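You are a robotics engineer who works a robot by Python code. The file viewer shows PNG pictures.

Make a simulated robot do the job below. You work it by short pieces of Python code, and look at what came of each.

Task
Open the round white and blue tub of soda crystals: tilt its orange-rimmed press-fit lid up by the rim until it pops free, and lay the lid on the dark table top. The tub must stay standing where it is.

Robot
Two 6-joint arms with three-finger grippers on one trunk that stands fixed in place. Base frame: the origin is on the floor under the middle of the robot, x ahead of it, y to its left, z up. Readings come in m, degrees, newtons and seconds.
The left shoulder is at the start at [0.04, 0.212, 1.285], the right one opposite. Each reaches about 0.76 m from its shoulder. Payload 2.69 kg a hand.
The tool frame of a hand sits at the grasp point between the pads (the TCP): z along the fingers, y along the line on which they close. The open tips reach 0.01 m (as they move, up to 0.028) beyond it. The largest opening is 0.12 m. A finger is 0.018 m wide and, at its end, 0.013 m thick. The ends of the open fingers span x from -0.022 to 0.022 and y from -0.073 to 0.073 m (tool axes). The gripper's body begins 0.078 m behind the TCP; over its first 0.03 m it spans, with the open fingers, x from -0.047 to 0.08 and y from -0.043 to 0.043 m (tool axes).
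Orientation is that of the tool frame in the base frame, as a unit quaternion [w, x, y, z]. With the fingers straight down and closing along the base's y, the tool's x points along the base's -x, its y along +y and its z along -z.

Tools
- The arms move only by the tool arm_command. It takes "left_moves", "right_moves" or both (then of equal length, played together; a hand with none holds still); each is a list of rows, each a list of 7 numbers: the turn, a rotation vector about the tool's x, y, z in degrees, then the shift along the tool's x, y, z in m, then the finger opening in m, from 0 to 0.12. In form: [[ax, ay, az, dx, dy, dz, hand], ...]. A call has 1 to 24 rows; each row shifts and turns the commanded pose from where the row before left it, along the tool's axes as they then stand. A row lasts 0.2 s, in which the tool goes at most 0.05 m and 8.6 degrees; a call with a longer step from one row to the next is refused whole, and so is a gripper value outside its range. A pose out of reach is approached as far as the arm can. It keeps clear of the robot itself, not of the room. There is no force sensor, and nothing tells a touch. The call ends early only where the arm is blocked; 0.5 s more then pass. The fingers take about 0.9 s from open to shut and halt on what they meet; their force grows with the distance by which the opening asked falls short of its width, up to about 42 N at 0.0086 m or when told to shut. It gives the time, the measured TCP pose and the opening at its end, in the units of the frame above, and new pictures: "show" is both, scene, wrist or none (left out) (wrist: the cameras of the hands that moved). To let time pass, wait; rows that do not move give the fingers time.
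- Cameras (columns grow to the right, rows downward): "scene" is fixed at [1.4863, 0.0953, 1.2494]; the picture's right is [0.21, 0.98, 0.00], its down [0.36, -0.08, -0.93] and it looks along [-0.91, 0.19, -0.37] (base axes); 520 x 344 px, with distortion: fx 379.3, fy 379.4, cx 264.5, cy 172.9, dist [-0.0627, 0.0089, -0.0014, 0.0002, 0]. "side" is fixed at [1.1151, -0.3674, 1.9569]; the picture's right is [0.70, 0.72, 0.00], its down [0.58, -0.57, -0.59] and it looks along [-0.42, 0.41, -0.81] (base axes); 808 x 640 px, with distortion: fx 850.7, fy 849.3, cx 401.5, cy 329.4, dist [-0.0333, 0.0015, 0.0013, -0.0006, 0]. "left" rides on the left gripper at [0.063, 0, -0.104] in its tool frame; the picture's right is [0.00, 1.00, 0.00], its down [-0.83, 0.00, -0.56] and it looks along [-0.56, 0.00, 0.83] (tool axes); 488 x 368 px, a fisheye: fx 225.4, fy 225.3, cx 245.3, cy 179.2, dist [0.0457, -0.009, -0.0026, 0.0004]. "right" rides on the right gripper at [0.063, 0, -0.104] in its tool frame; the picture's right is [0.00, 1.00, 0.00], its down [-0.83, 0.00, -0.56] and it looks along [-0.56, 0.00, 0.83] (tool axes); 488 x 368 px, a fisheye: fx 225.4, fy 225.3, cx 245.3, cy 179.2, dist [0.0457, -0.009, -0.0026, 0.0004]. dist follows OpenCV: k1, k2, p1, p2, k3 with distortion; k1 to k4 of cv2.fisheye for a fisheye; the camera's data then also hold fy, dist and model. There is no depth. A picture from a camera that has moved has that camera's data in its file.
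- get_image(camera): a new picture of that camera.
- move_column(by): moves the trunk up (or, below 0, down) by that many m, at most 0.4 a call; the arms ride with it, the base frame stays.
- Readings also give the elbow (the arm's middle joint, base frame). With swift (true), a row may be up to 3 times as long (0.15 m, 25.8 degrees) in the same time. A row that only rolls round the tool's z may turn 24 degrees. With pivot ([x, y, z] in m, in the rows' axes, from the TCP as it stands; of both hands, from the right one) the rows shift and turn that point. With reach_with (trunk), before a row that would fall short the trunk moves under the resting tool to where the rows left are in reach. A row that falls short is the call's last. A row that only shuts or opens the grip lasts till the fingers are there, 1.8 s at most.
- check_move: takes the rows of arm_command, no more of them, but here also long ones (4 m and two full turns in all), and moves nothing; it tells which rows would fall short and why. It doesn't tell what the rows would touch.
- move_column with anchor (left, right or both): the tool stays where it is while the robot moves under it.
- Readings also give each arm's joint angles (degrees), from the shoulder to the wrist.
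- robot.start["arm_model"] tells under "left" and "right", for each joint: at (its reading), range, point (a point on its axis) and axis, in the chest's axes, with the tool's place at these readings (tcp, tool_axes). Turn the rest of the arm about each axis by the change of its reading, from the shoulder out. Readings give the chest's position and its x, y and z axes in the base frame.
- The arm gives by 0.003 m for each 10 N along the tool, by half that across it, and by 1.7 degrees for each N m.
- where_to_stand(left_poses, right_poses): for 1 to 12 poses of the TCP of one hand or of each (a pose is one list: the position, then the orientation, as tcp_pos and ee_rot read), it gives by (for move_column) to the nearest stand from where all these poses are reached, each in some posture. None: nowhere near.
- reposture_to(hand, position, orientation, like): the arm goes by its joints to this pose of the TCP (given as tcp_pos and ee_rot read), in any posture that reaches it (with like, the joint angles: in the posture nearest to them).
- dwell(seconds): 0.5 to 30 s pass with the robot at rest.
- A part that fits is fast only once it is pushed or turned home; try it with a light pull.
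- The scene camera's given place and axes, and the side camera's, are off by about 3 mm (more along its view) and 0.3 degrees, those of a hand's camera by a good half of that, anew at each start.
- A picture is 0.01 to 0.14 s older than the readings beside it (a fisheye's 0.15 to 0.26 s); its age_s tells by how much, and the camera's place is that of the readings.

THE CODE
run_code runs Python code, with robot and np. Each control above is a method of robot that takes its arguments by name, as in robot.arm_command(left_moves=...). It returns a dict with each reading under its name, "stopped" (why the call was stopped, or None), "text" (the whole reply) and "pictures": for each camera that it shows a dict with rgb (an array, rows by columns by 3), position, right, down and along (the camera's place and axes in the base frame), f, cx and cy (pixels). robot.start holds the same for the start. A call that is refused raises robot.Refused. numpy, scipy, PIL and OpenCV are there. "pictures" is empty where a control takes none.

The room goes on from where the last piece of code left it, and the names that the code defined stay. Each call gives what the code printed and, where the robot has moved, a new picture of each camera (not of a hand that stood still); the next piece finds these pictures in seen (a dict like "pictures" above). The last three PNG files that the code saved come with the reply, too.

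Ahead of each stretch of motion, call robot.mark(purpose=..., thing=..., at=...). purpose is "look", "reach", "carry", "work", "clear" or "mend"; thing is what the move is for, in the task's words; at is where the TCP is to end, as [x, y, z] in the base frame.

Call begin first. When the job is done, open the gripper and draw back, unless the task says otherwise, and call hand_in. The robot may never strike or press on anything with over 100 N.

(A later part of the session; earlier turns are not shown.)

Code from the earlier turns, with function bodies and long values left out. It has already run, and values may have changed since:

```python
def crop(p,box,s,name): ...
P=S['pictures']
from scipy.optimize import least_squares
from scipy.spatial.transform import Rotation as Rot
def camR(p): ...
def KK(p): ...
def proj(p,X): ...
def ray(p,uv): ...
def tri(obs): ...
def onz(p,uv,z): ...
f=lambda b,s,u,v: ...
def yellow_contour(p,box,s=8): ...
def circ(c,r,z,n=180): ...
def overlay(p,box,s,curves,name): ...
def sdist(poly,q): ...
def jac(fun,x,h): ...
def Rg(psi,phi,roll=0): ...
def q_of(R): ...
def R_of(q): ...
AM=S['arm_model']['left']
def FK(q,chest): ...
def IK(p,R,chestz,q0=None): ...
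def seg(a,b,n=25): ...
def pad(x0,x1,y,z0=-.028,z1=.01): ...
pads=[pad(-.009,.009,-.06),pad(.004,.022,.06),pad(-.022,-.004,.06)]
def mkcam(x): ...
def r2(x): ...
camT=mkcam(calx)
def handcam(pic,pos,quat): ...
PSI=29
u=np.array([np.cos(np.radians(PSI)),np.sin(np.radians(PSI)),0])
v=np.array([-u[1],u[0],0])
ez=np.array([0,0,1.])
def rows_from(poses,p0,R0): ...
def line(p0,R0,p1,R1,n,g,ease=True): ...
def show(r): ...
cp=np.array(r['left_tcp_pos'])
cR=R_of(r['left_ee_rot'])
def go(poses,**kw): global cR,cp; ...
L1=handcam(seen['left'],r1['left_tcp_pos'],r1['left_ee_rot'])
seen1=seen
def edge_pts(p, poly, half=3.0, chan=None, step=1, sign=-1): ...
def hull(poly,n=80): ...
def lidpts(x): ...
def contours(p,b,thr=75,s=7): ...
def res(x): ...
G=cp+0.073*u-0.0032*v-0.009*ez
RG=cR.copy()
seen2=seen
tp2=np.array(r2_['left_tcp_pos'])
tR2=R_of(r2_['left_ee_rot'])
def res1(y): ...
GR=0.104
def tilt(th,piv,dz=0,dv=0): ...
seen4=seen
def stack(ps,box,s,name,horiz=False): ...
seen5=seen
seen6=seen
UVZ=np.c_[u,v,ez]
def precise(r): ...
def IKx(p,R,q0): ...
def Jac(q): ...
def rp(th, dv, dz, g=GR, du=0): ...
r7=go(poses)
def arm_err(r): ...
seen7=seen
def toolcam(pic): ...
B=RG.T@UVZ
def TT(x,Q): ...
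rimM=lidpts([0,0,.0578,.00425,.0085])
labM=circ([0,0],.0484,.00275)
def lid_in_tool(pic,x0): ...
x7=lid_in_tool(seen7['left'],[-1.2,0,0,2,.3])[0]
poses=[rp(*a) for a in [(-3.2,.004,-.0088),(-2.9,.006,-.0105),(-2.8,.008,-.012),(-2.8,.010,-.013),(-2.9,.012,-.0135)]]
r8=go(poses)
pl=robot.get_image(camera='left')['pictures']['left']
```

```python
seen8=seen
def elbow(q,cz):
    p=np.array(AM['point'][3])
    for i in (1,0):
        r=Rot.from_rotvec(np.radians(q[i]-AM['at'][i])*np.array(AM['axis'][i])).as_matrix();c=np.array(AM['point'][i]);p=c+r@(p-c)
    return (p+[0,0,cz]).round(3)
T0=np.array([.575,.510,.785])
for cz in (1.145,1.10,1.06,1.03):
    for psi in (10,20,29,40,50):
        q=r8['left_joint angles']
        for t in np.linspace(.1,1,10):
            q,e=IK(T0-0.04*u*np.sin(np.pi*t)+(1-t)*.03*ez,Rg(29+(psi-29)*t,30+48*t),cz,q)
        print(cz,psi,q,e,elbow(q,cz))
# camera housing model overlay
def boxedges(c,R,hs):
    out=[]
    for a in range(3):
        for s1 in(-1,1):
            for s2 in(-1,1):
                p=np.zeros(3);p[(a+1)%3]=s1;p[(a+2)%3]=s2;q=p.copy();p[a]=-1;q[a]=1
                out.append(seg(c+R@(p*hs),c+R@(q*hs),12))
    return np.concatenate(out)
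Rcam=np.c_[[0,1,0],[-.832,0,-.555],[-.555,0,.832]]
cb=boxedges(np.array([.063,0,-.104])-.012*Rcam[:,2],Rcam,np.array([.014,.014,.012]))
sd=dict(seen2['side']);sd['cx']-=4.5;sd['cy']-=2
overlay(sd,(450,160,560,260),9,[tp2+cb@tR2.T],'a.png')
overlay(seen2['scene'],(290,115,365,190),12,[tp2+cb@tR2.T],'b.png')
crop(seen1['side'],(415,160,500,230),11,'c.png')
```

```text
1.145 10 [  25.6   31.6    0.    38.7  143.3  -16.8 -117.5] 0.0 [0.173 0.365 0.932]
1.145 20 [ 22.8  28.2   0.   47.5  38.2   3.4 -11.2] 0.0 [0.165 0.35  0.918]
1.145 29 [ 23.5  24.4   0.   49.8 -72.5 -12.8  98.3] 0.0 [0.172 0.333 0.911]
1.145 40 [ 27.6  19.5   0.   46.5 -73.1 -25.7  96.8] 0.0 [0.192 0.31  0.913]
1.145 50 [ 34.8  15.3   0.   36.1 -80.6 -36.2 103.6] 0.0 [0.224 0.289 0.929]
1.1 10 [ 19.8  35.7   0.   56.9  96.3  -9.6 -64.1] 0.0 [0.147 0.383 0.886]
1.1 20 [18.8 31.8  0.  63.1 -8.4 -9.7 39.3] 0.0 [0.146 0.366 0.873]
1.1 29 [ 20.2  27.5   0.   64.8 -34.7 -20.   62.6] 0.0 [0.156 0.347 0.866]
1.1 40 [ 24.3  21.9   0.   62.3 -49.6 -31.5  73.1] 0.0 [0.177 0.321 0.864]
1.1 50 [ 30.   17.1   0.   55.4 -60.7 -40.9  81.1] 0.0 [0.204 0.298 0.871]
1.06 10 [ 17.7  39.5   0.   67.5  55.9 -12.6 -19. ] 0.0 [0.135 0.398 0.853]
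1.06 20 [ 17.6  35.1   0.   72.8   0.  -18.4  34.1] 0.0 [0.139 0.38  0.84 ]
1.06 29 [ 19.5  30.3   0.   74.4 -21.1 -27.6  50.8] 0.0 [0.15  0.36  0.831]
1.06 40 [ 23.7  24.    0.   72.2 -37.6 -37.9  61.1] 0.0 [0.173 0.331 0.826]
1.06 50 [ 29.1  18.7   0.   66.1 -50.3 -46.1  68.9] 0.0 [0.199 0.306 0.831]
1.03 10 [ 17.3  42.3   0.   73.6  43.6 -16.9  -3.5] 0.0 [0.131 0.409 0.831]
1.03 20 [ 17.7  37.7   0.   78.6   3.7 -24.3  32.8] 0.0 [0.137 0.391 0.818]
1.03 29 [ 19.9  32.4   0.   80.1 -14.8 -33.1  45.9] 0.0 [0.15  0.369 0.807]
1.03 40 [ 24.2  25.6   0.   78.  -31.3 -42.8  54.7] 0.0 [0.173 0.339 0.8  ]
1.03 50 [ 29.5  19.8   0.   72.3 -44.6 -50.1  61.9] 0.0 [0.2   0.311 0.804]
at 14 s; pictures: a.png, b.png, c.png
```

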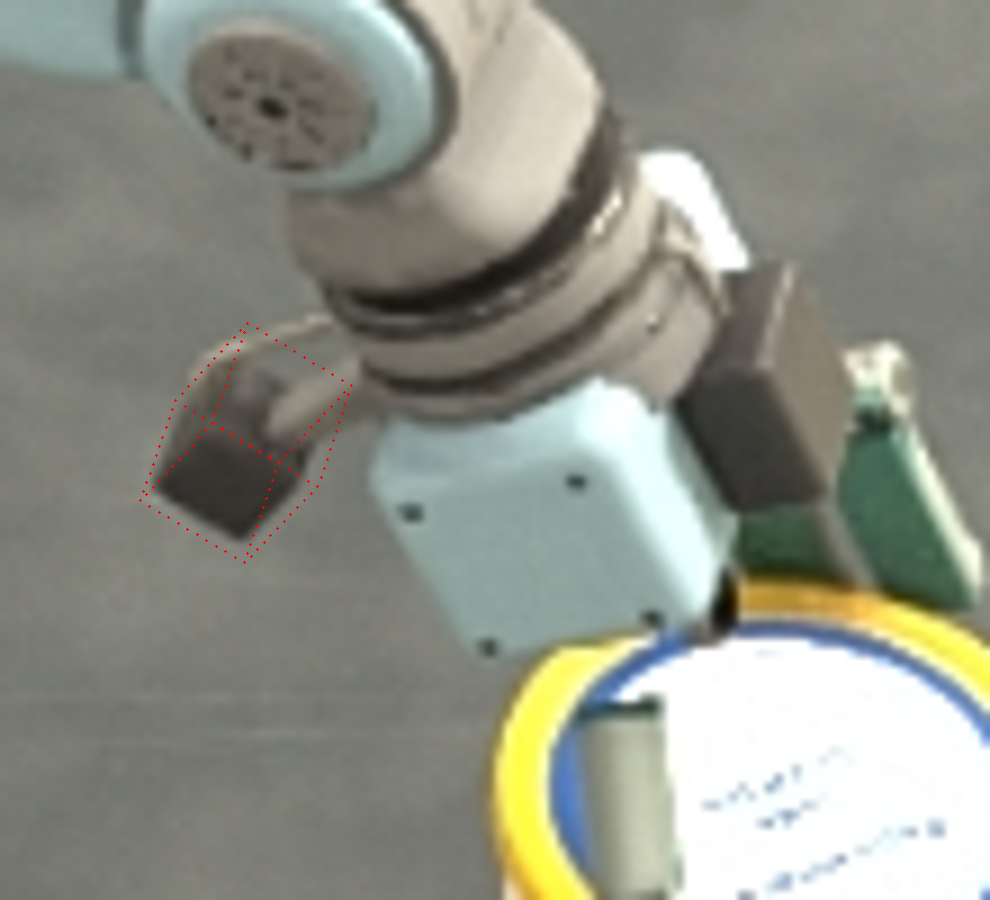

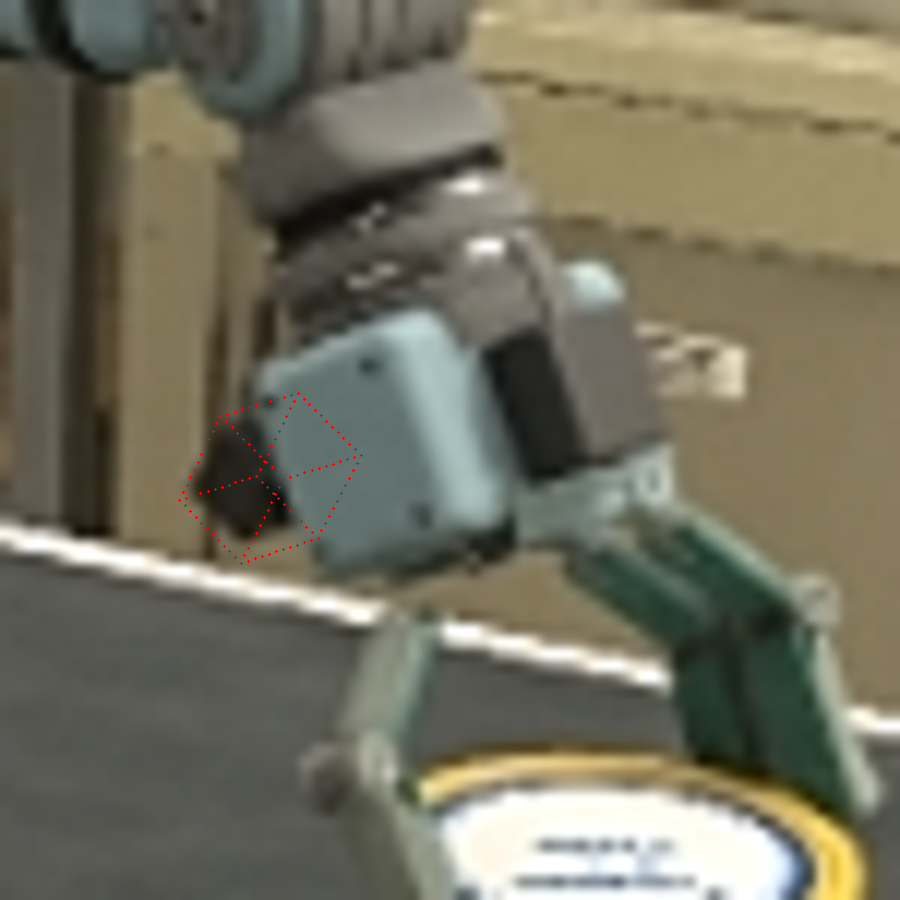

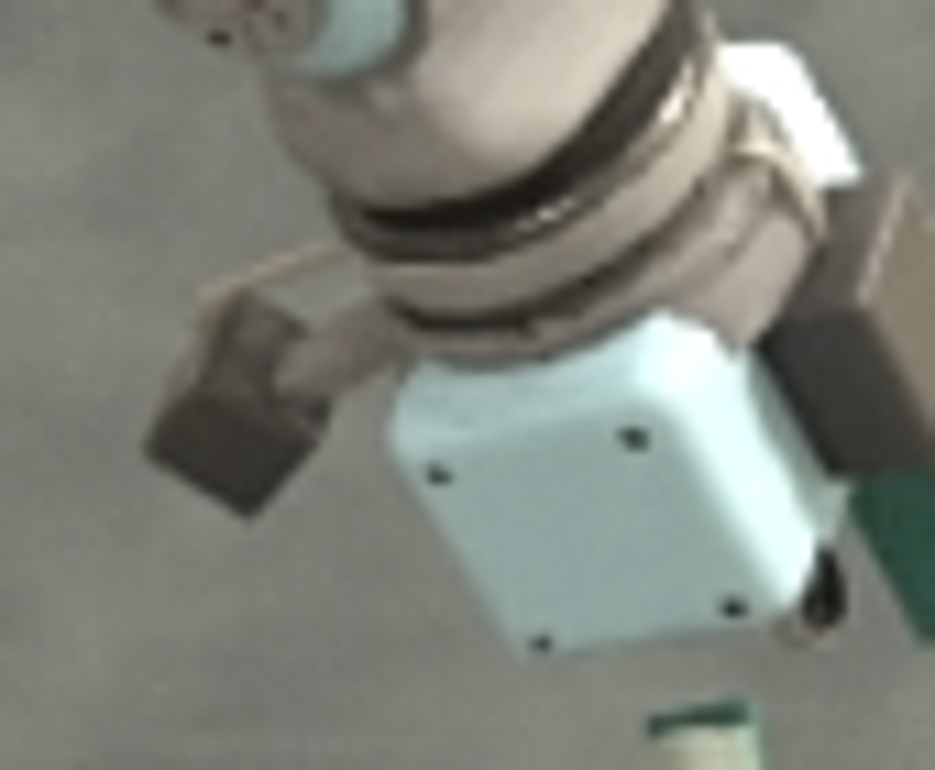

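```python
TC=G-0.0026*u+0.0035*v   # tub axis
back=np.r_[(TC-0.062*u)[:2],0.812]
robot.mark(purpose='mend',thing='tub and lid rim: change to a side grip',at=[float(a) for a in back])
poses=[rp(-.6,.0075,-.0085),rp(1.6,.003,-.0037),rp(1.6,.003,-.0037,g=.12)]
p0,R0,_=poses[-1]
poses+=[(p0-0.012*u,R0,.12)]+line(p0-0.012*u,R0,back,Rg(PSI,52),4,.12,ease=False)
print(robot.check_move(left_moves=rows_from(poses,cp,cR))['text'])
r9=go(poses)
if r9['stopped'] is None:
    r10=robot.move_column(by=-0.10,anchor='left');show(r10);print(r10['right_tcp_pos'],r10['left_elbow'])
```

```text
every row is in reach
None 16.9 [0.5193 0.4771 0.8126] [0.423, -0.226, 0.871, 0.109] 0.1199 [15.1, 33.4, 0.0, 87.8, 7.3, -57.5, 32.6] [-0.0001, 0.0016, 1.1453]
err mm [-1.8 -1.   0.6] deg [-0.08  0.21  0.05]
None 18.9 [0.5202 0.4784 0.8118] [0.423, -0.226, 0.871, 0.109] 0.1199 [21.7, 40.5, 0.0, 99.6, 14.8, -75.0, 32.4] [-0.0004, -0.0003, 1.0482]
[0.4547, -0.2128, 0.6709] [0.1469, 0.4028, 0.85]
at 19 s; pictures: scene, right, left, side
```

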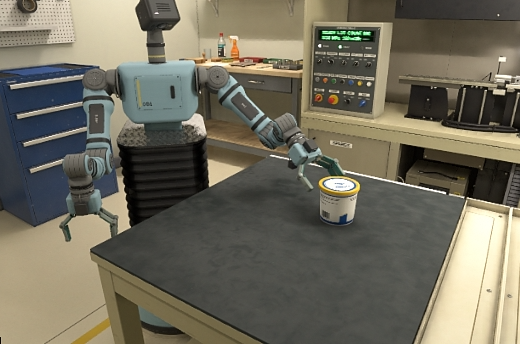

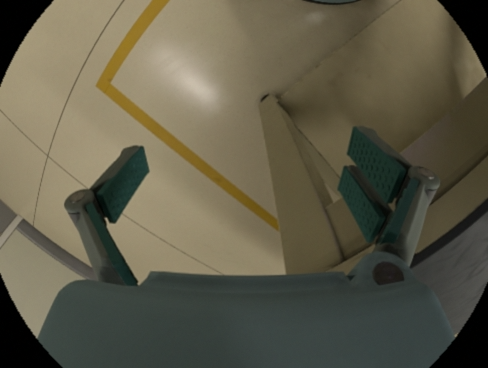

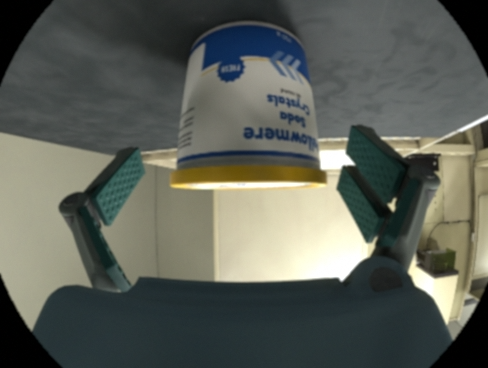

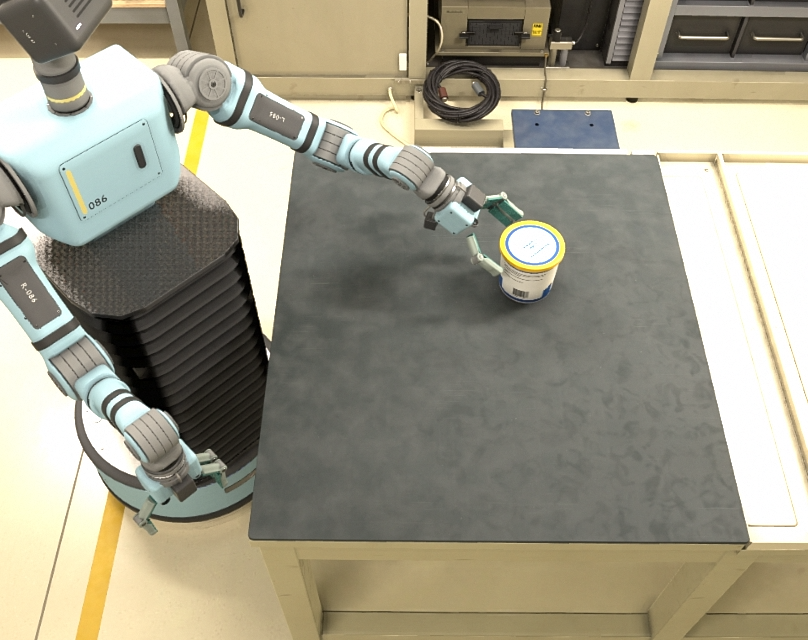

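```python
seen10=seen
L10=handcam(seen['left'],r10['left_tcp_pos'],r10['left_ee_rot'])
tp10=np.array(r10['left_tcp_pos'])
b10=(155,10,340,200)
x=np.array([.566,.508,.0578,.8197,.0085])
oo,_=contours(L10,b10,50,6)[0],None
def fitlid(L,x0,e):
    fn=lambda y:sdist(proj(L,lidpts([y[0],y[1],.0578,y[2],y[3]])),e)
    o=least_squares(fn,x0,jac=lambda x:jac(fn,x,[2e-4]*4),x_scale=2e-4,loss='cauchy',f_scale=.4);return o.x,np.median(abs(o.fun))
y=np.array([.566,.510,.8197,.0085])
for half in (6,4,2.5,2):
    e=edge_pts(L10,hull(proj(L10,lidpts([y[0],y[1],.0578,y[2],y[3]]))),half);y,m=fitlid(L10,y,e);print(y.round(4),m)
print('rel tcp',((np.r_[y[:2],y[2]]-tp10)@UVZ).round(4))
overlay(L10,b10,6,[circ(y,.0578,y[2]-.001),circ(y,.0578,y[2]-y[3]),circ(y,.0533,y[2]-.017),circ(y,.049,.711)],'a.png')
crop(L10,(160,135,335,200),9,'c.png')
stack([P['side'],seen10['side']],(485,205,585,320),8,'b.png',True)
```

```text
[0.5644 0.5071 0.8203 0.0092] 0.1293237403523502
[0.5648 0.5072 0.8202 0.0092] 0.14085161856169387
[0.5649 0.5072 0.8202 0.0092] 0.14761921928768598
[0.5649 0.5072 0.8202 0.0092] 0.1472506374839369
rel tcp [0.0531 0.0036 0.0084]
at 19 s; pictures: a.png, c.png, b.png
```

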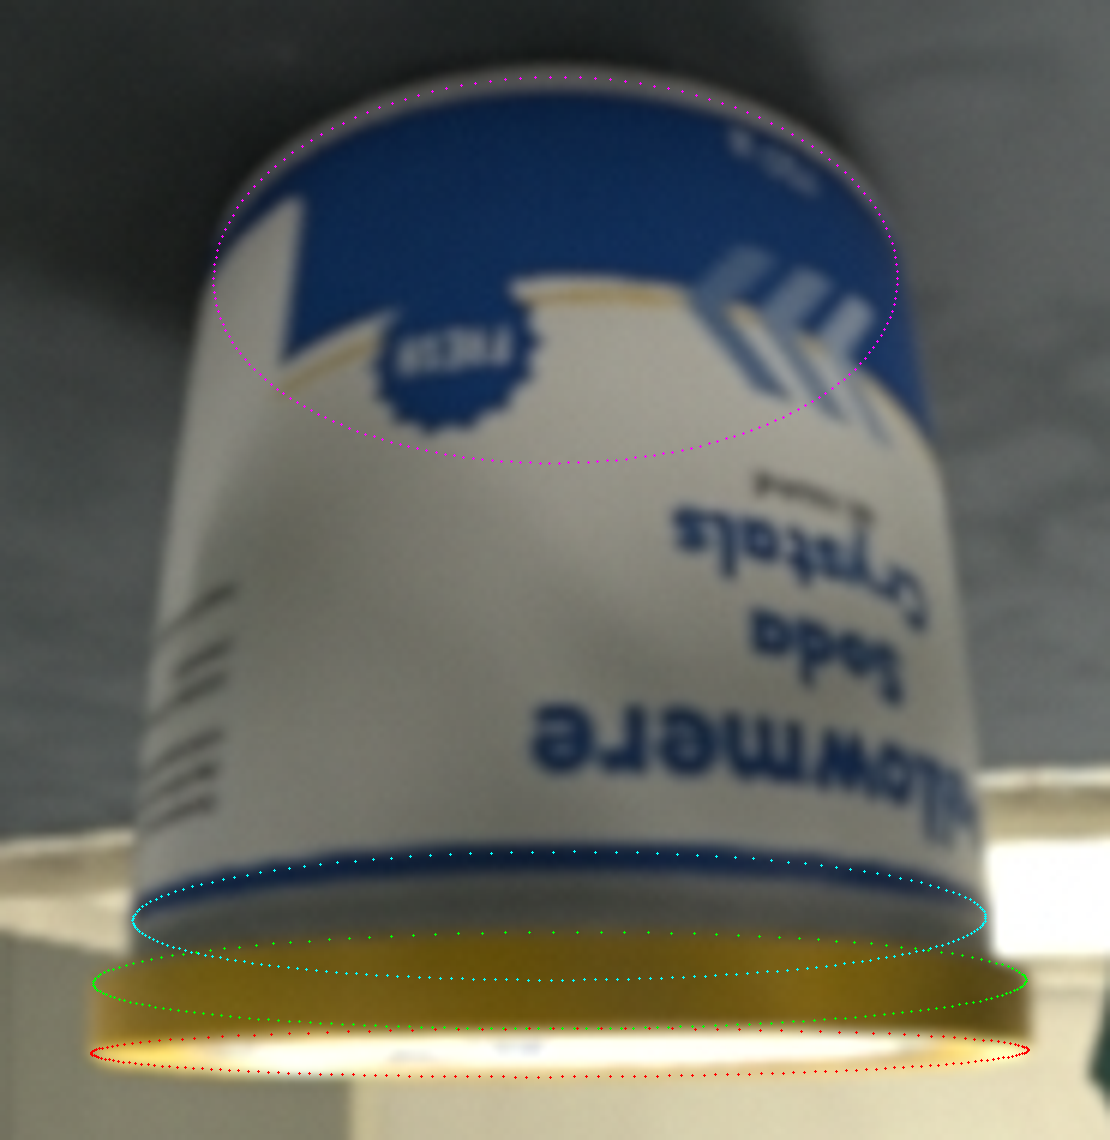

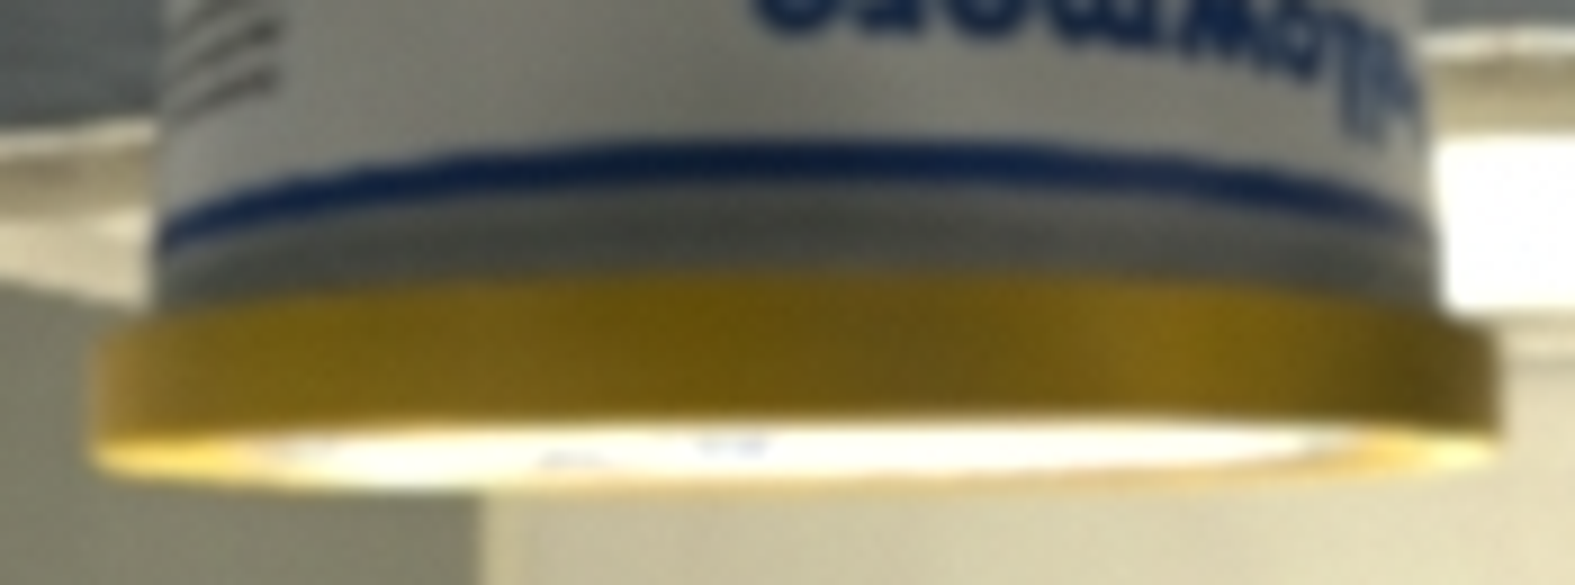

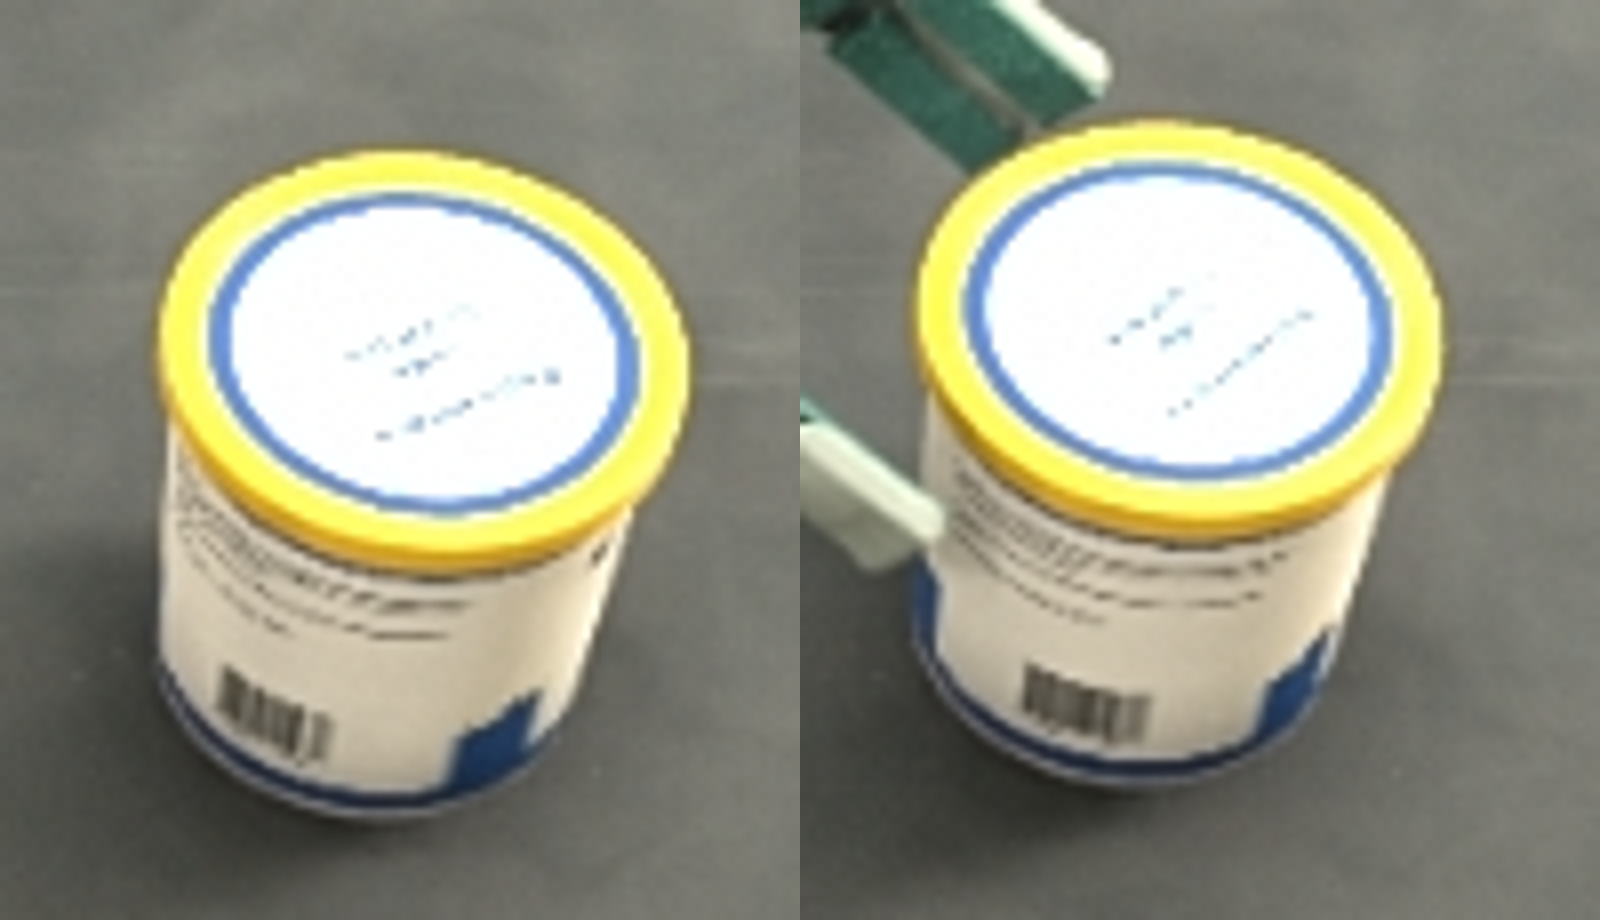

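```python
def frame(psi):
    a=np.radians(psi);return np.array([np.cos(a),np.sin(a),0]),np.array([-np.sin(a),np.cos(a),0])
A=np.array([y[0],y[1],0]);PS2=35;PH2=81
u2,v2=frame(PS2)
W0=A-0.002*u2+0.784*ez
robot.mark(purpose='reach',thing='tub wall under the lid rim',at=[float(a) for a in W0])
mid=W0-0.046*u2
poses=line(cp,cR,mid,Rg(PS2,PH2),5,.12,ease=False)+[(W0-a*u2,Rg(PS2,PH2),.12) for a in (.032,.018,.007,0)]
print(robot.check_move(left_moves=rows_from(poses,cp,cR))['text'])
r11=go(poses);print(r11['left_elbow'])
```

```text
every row is in reach
None 21.2 [0.5625 0.504  0.7831] [0.619, -0.228, 0.726, 0.196] 0.1199 [17.8, 27.4, 0.0, 79.5, -34.2, -34.7, 60.5] [-0.0002, -0.0003, 1.0482]
err mm [-1.7 -1.5 -0.9] deg [ 0.13  0.07 -0.02]
[0.1464, 0.3488, 0.81]
at 21 s; pictures: scene, left, side
```

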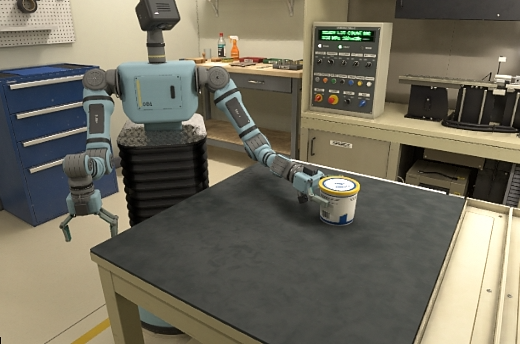

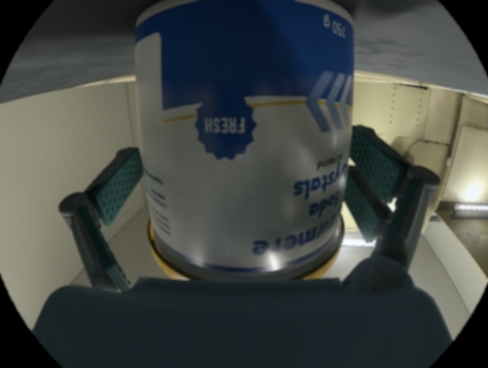

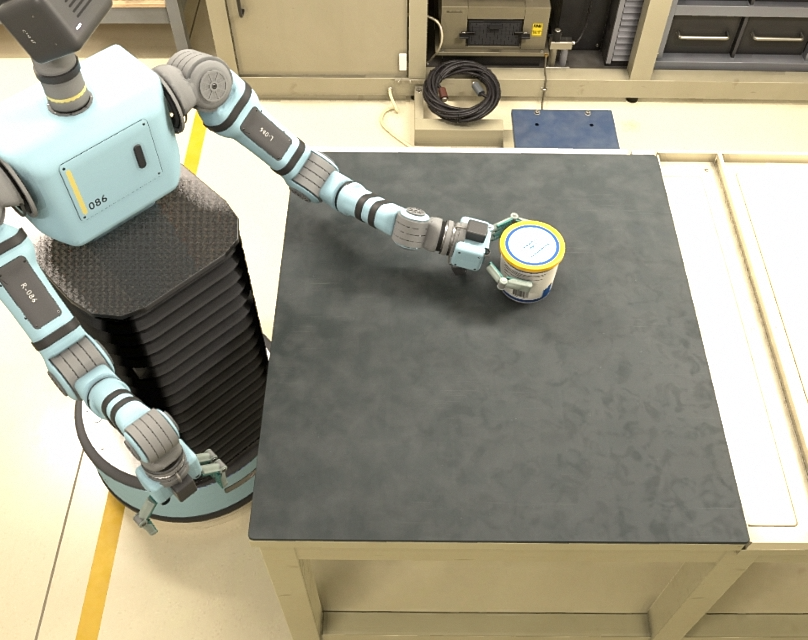

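```python
seen11=seen
L11=handcam(seen['left'],r11['left_tcp_pos'],r11['left_ee_rot']);tp11=np.array(r11['left_tcp_pos']);tR11=R_of(r11['left_ee_rot'])
def bright(p,g=.6):
    q=dict(p);q['rgb']=(255*(p['rgb']/255.)**g).astype(np.uint8);return q
overlay(bright(L11),(110,110,420,310),5,[circ(y,.0578,.811),circ(y,.0533,.803)]+[tp11+q@tR11.T for q in pads],'a.png')
crop(bright(L11),(290,150,410,290),9,'b.png')
crop(seen['scene'],(280,150,375,240),11,'c.png')
```

```text
at 21 s; pictures: a.png, b.png, c.png
```

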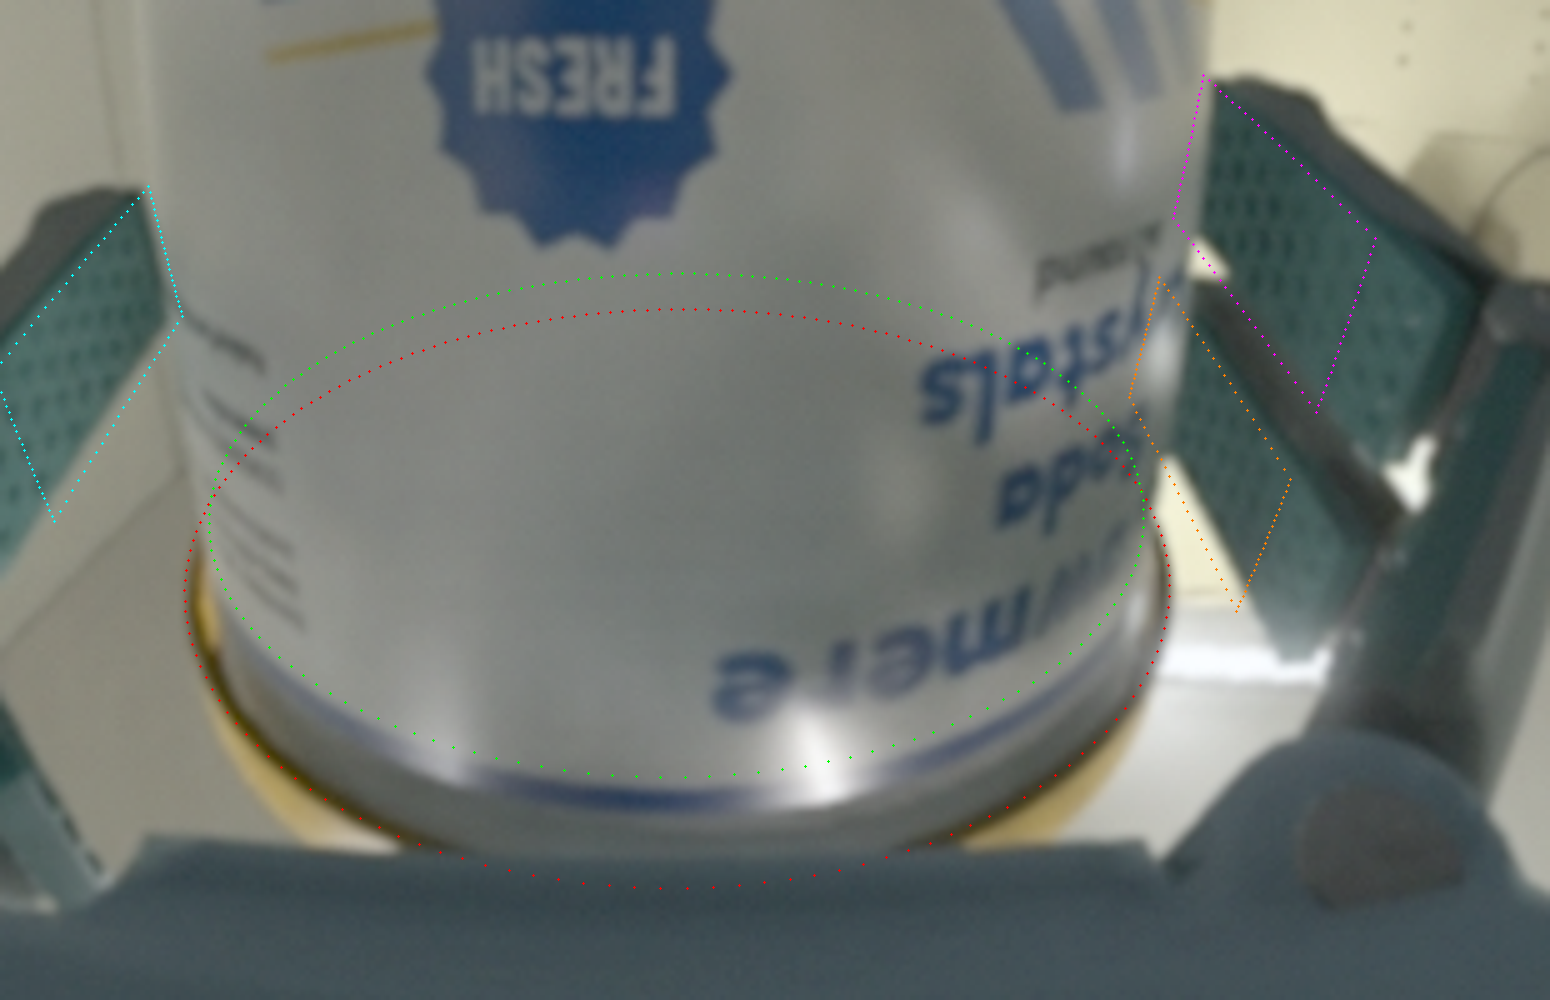

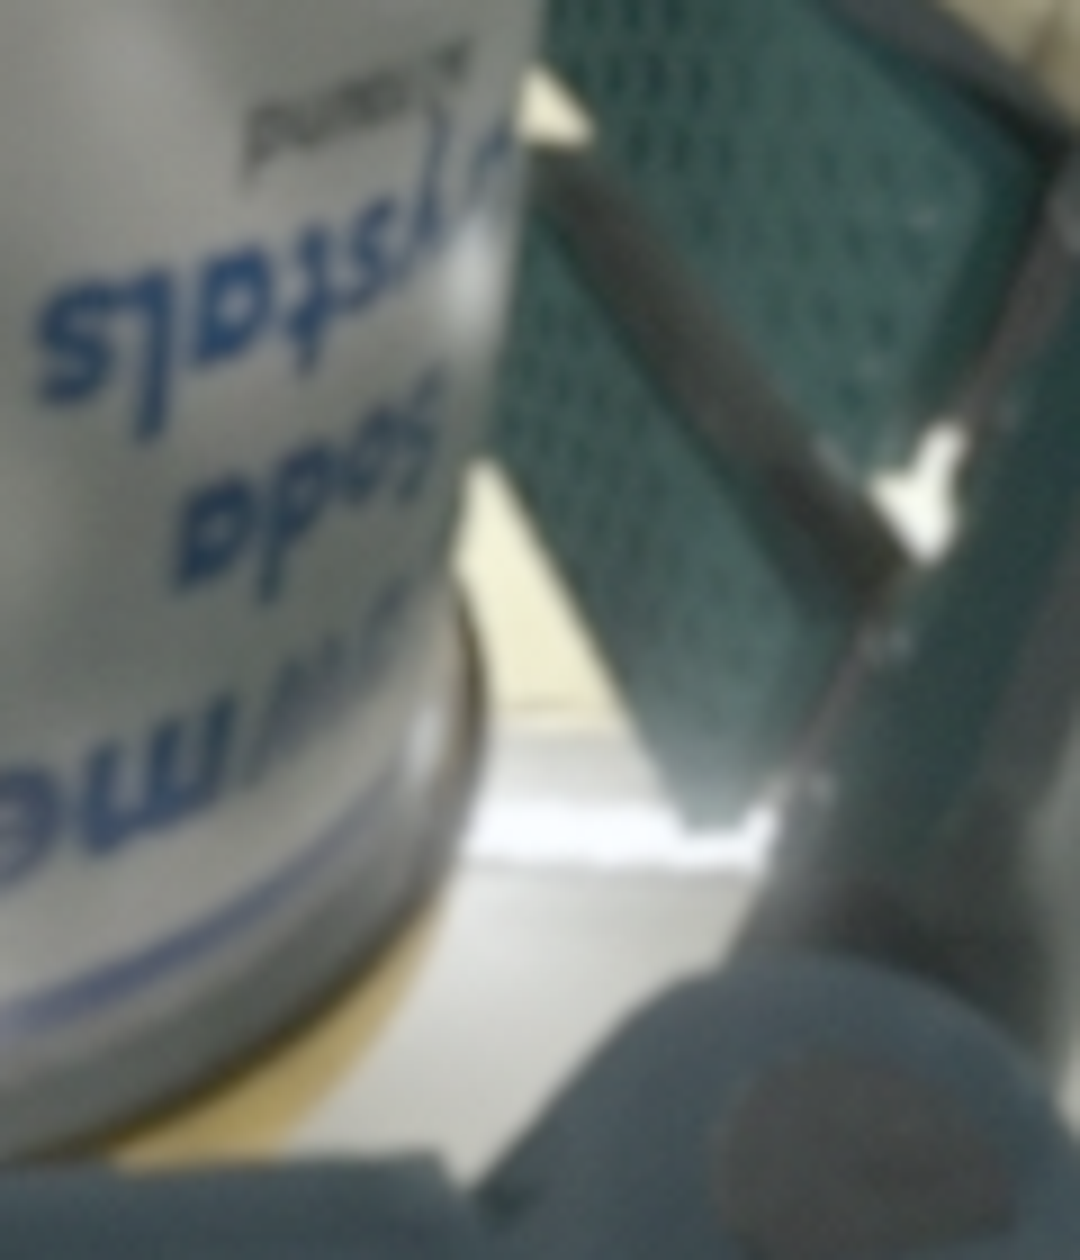

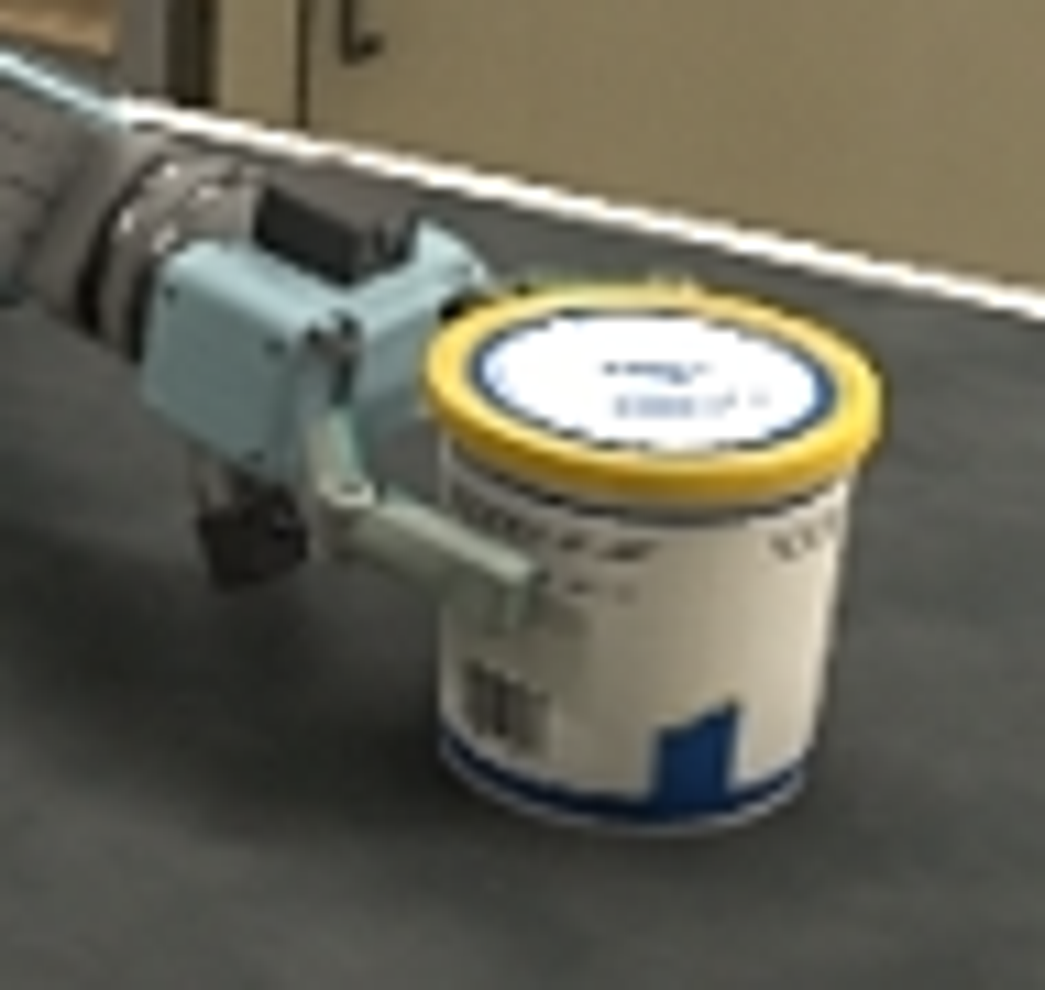

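```python
def azim(L,uv,c,r=.051):
    d=ray(L,uv)[0];o=L['position'][:2]-np.array(c[:2]);a=d[:2]@d[:2];bq=2*o@d[:2];t=(-bq-np.sqrt(bq*bq-4*a*(o@o-r*r)))/(2*a)
    q=o+t*d[:2];return np.degrees(np.arctan2(q[1],q[0]))%360,L['position'][2]+t*d[2]
A0=np.array([.5765,.5068,0])
az0=azim(L1,f((160,65),7,578,264),A0);az1=azim(L11,f((110,110),5,576,76),A);print(az0,az1)
GW=0.09
W1=cp+0.0012*v2+0.0025*ez;R1=cR.copy()
def about(p,R,c,axis,deg,shift=np.zeros(3)):
    Q=Rot.from_rotvec(np.radians(deg)*axis).as_matrix();return c+Q@(p-c)+shift,Q@R
turn=-min(az1[0]-az0[0],14)
Ac=W1+0.004*u2
poses=[(W1,R1,.12),(W1,R1,GW)]
robot.mark(purpose='reach',thing='tub wall under the lid rim',at=[float(a) for a in W1])
r12=go(poses)
if 0.098<r12['left_gripper_width']<0.112:
    poses=[about(W1,R1,Ac,ez,turn*t,(A0-A)*t)+(GW,) for t in (.2,.5,.8,1)]
    robot.mark(purpose='mend',thing='tub, back to its first place',at=[float(a) for a in poses[-1][0]])
    r13=go(poses)
    pl=robot.get_image(camera='left')['pictures']['left']
    crop(bright(pl),(110,110,420,310),5,'a.png');crop(bright(pl),(290,150,410,290),9,'b.png')
```

```text
(np.float64(207.9290447889676), np.float64(0.7567239011906192)) (np.float64(220.62952601567036), np.float64(0.7512461001178383))
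None 21.8 [0.5624 0.5054 0.7878] [0.619, -0.229, 0.726, 0.193] 0.1057 [17.7, 27.8, 0.0, 80.0, -33.3, -34.9, 60.3] [-0.0003, -0.0004, 1.0482]
err mm [-0.9 -1.4  1.3] deg [-0.2   0.14 -0.15]
None 23.1 [0.5715 0.5078 0.7873] [0.637, -0.149, 0.746, 0.123] 0.1057 [16.3, 34.5, 0.0, 76.6, -12.8, -20.3, 46.7] [0.0001, 0.0001, 1.0482]
err mm [-1.8  1.4  0.8] deg [-0.35  0.13 -0.02]
at 23 s; pictures: scene, left, side, a.png, b.png
```

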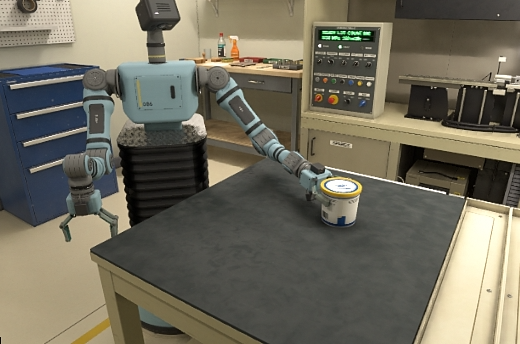

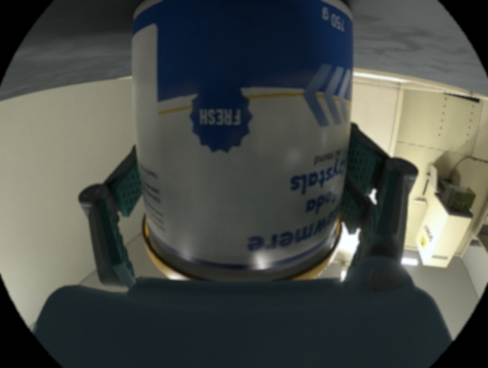

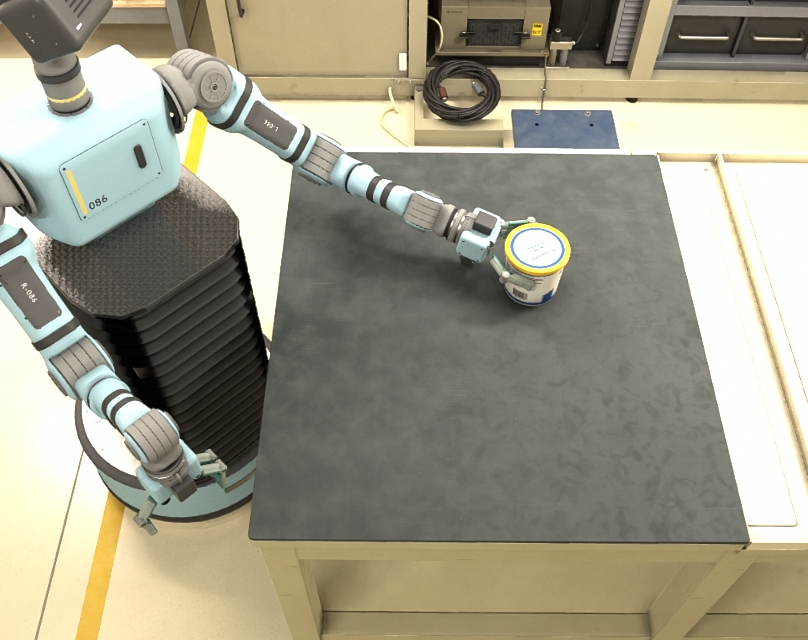

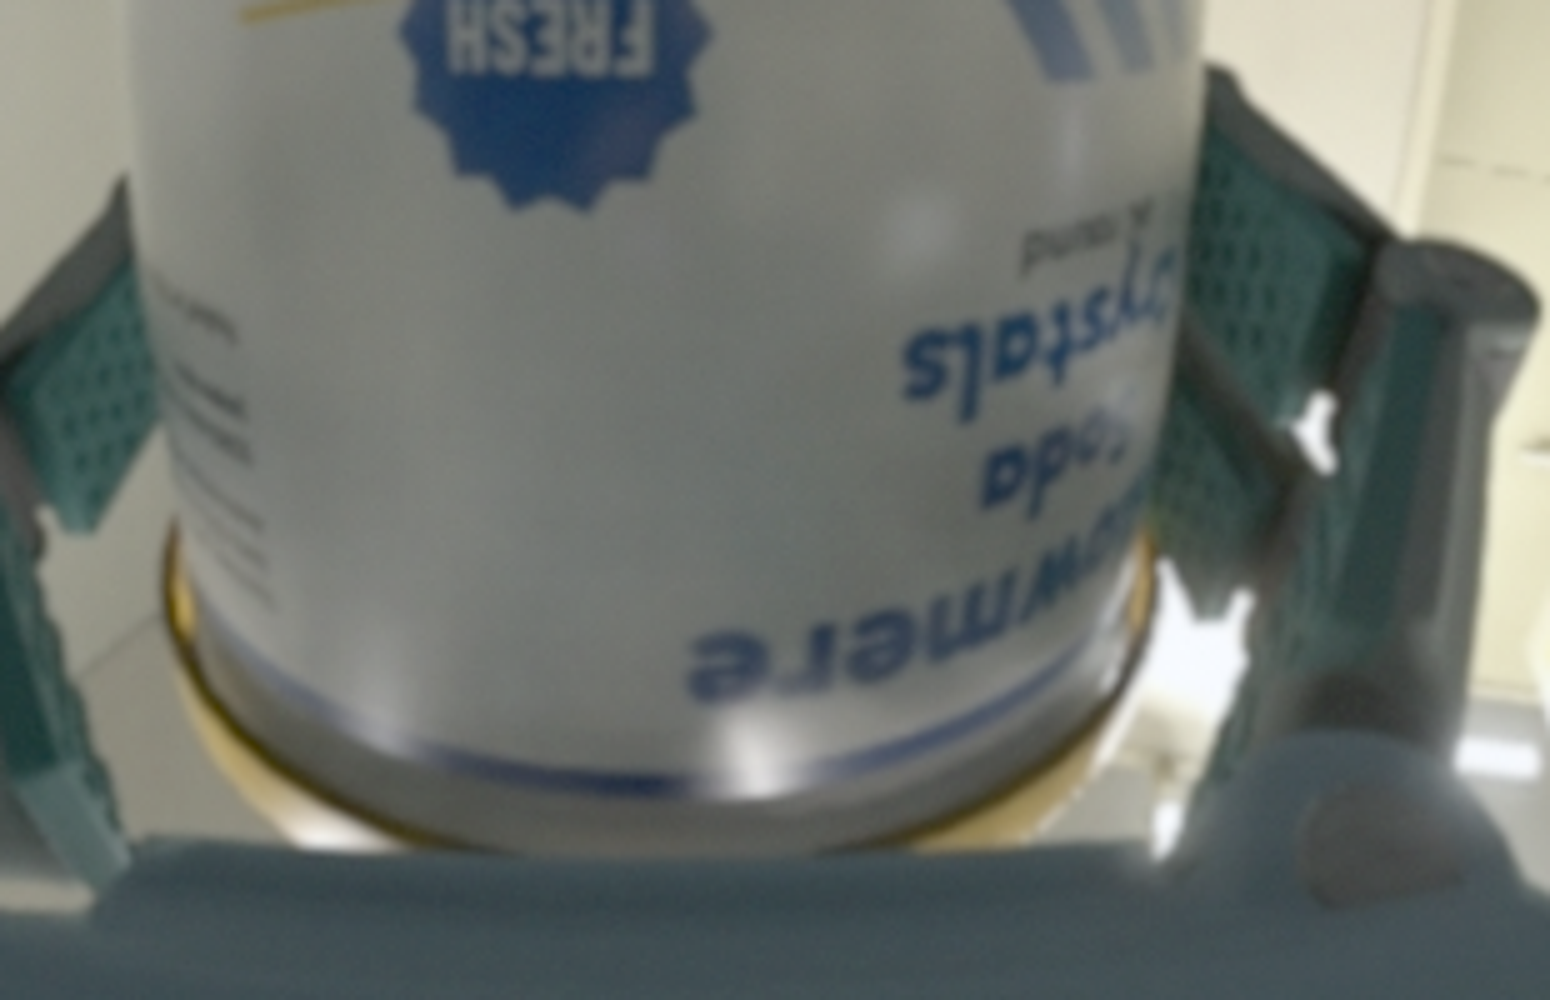

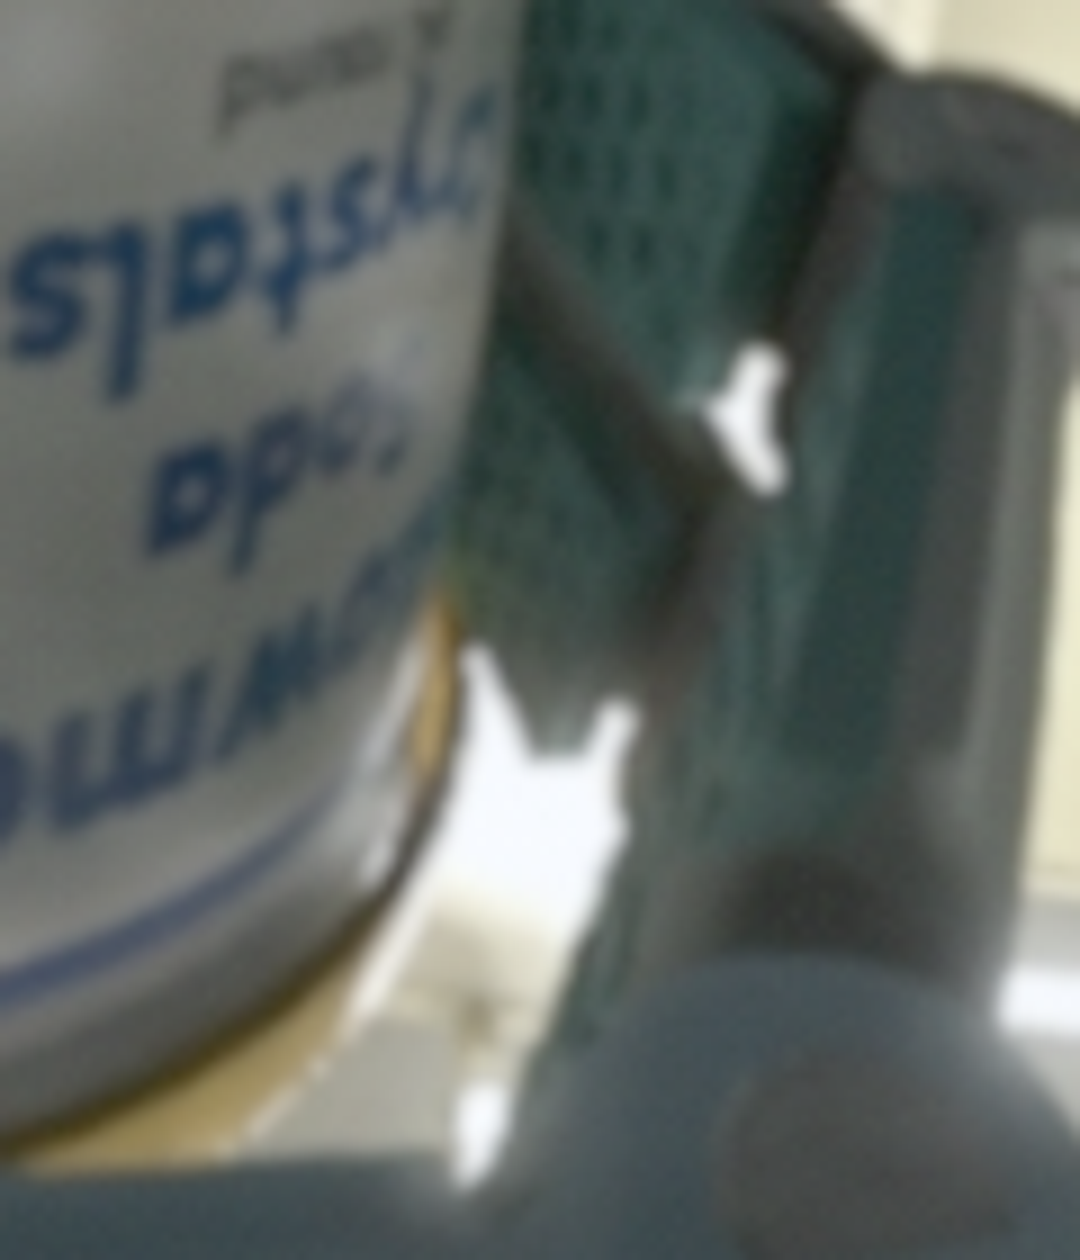

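```python
seen13=seen
PS3=PS2+turn;u3,v3=frame(PS3);UVZ=np.c_[u3,v3,ez];u_old,v_old=u,v;u,v=u3,v3
W2,R2=cp.copy(),cR.copy()
def arm_err(r):
    p,R,pw,Rw=precise(r)
    print('arm',((p+[0,0,1.0482]-cp)@UVZ*1000).round(1),(np.degrees(Rot.from_matrix(R@cR.T).as_rotvec())@UVZ).round(2),'world',((pw-cp)@UVZ*1000).round(1),r['chest axes'][2])
arm_err(r13)
def pry(pitch,roll,dz,du=0,dv=0,g=GW):
    c=W2-0.006*u3+0.012*ez
    p,R=about(W2,R2,c,v3,pitch);p,R=about(p,R,p,u3,roll)
    return (p+dz*ez+du*u3+dv*v3,R,g)
poses=[pry(*a) for a in [(0.5,.3,-.002,0),(2,.6,-.0035,0),(4,.9,-.004,-.0007),(6,1.1,-.004,-.0014),(7.5,1.2,-.004,-.002),(8.5,1.3,-.004,-.0025)]]
robot.mark(purpose='work',thing='lid, levered up by its rim',at=[float(a) for a in poses[-1][0]])
r14=go(poses);arm_err(r14)
pl=robot.get_image(camera='left')['pictures']['left']
stack([bright(seen13['left']),bright(pl)],(110,110,420,310),3,'a.png')
stack([seen13['scene'],r14['pictures']['scene']],(295,160,375,240),10,'c.png',True)
```

```text
arm [-2.2  0.1  1.6] [-0.31 -0.   -0.07] world [-2.2 -0.1  1. ] [0.0006, 0.0005, 1.0]
None 24.7 [0.572  0.5042 0.7882] [0.586, -0.157, 0.786, 0.119] 0.1057 [17.9, 35.9, 0.0, 80.4, 2.2, -31.6, 33.1] [-0.0011, -0.0014, 1.0479]
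err mm [ 1.5 -2.3  6.5] deg [-1.12 -0.95  0.41]
arm [ 0.2 -1.3  5. ] [-1.06 -0.8   0.33] world [-1.  -2.2  5.8] [-0.0008, -0.0011, 1.0]
at 25 s; pictures: scene, left, side, a.png, c.png
```

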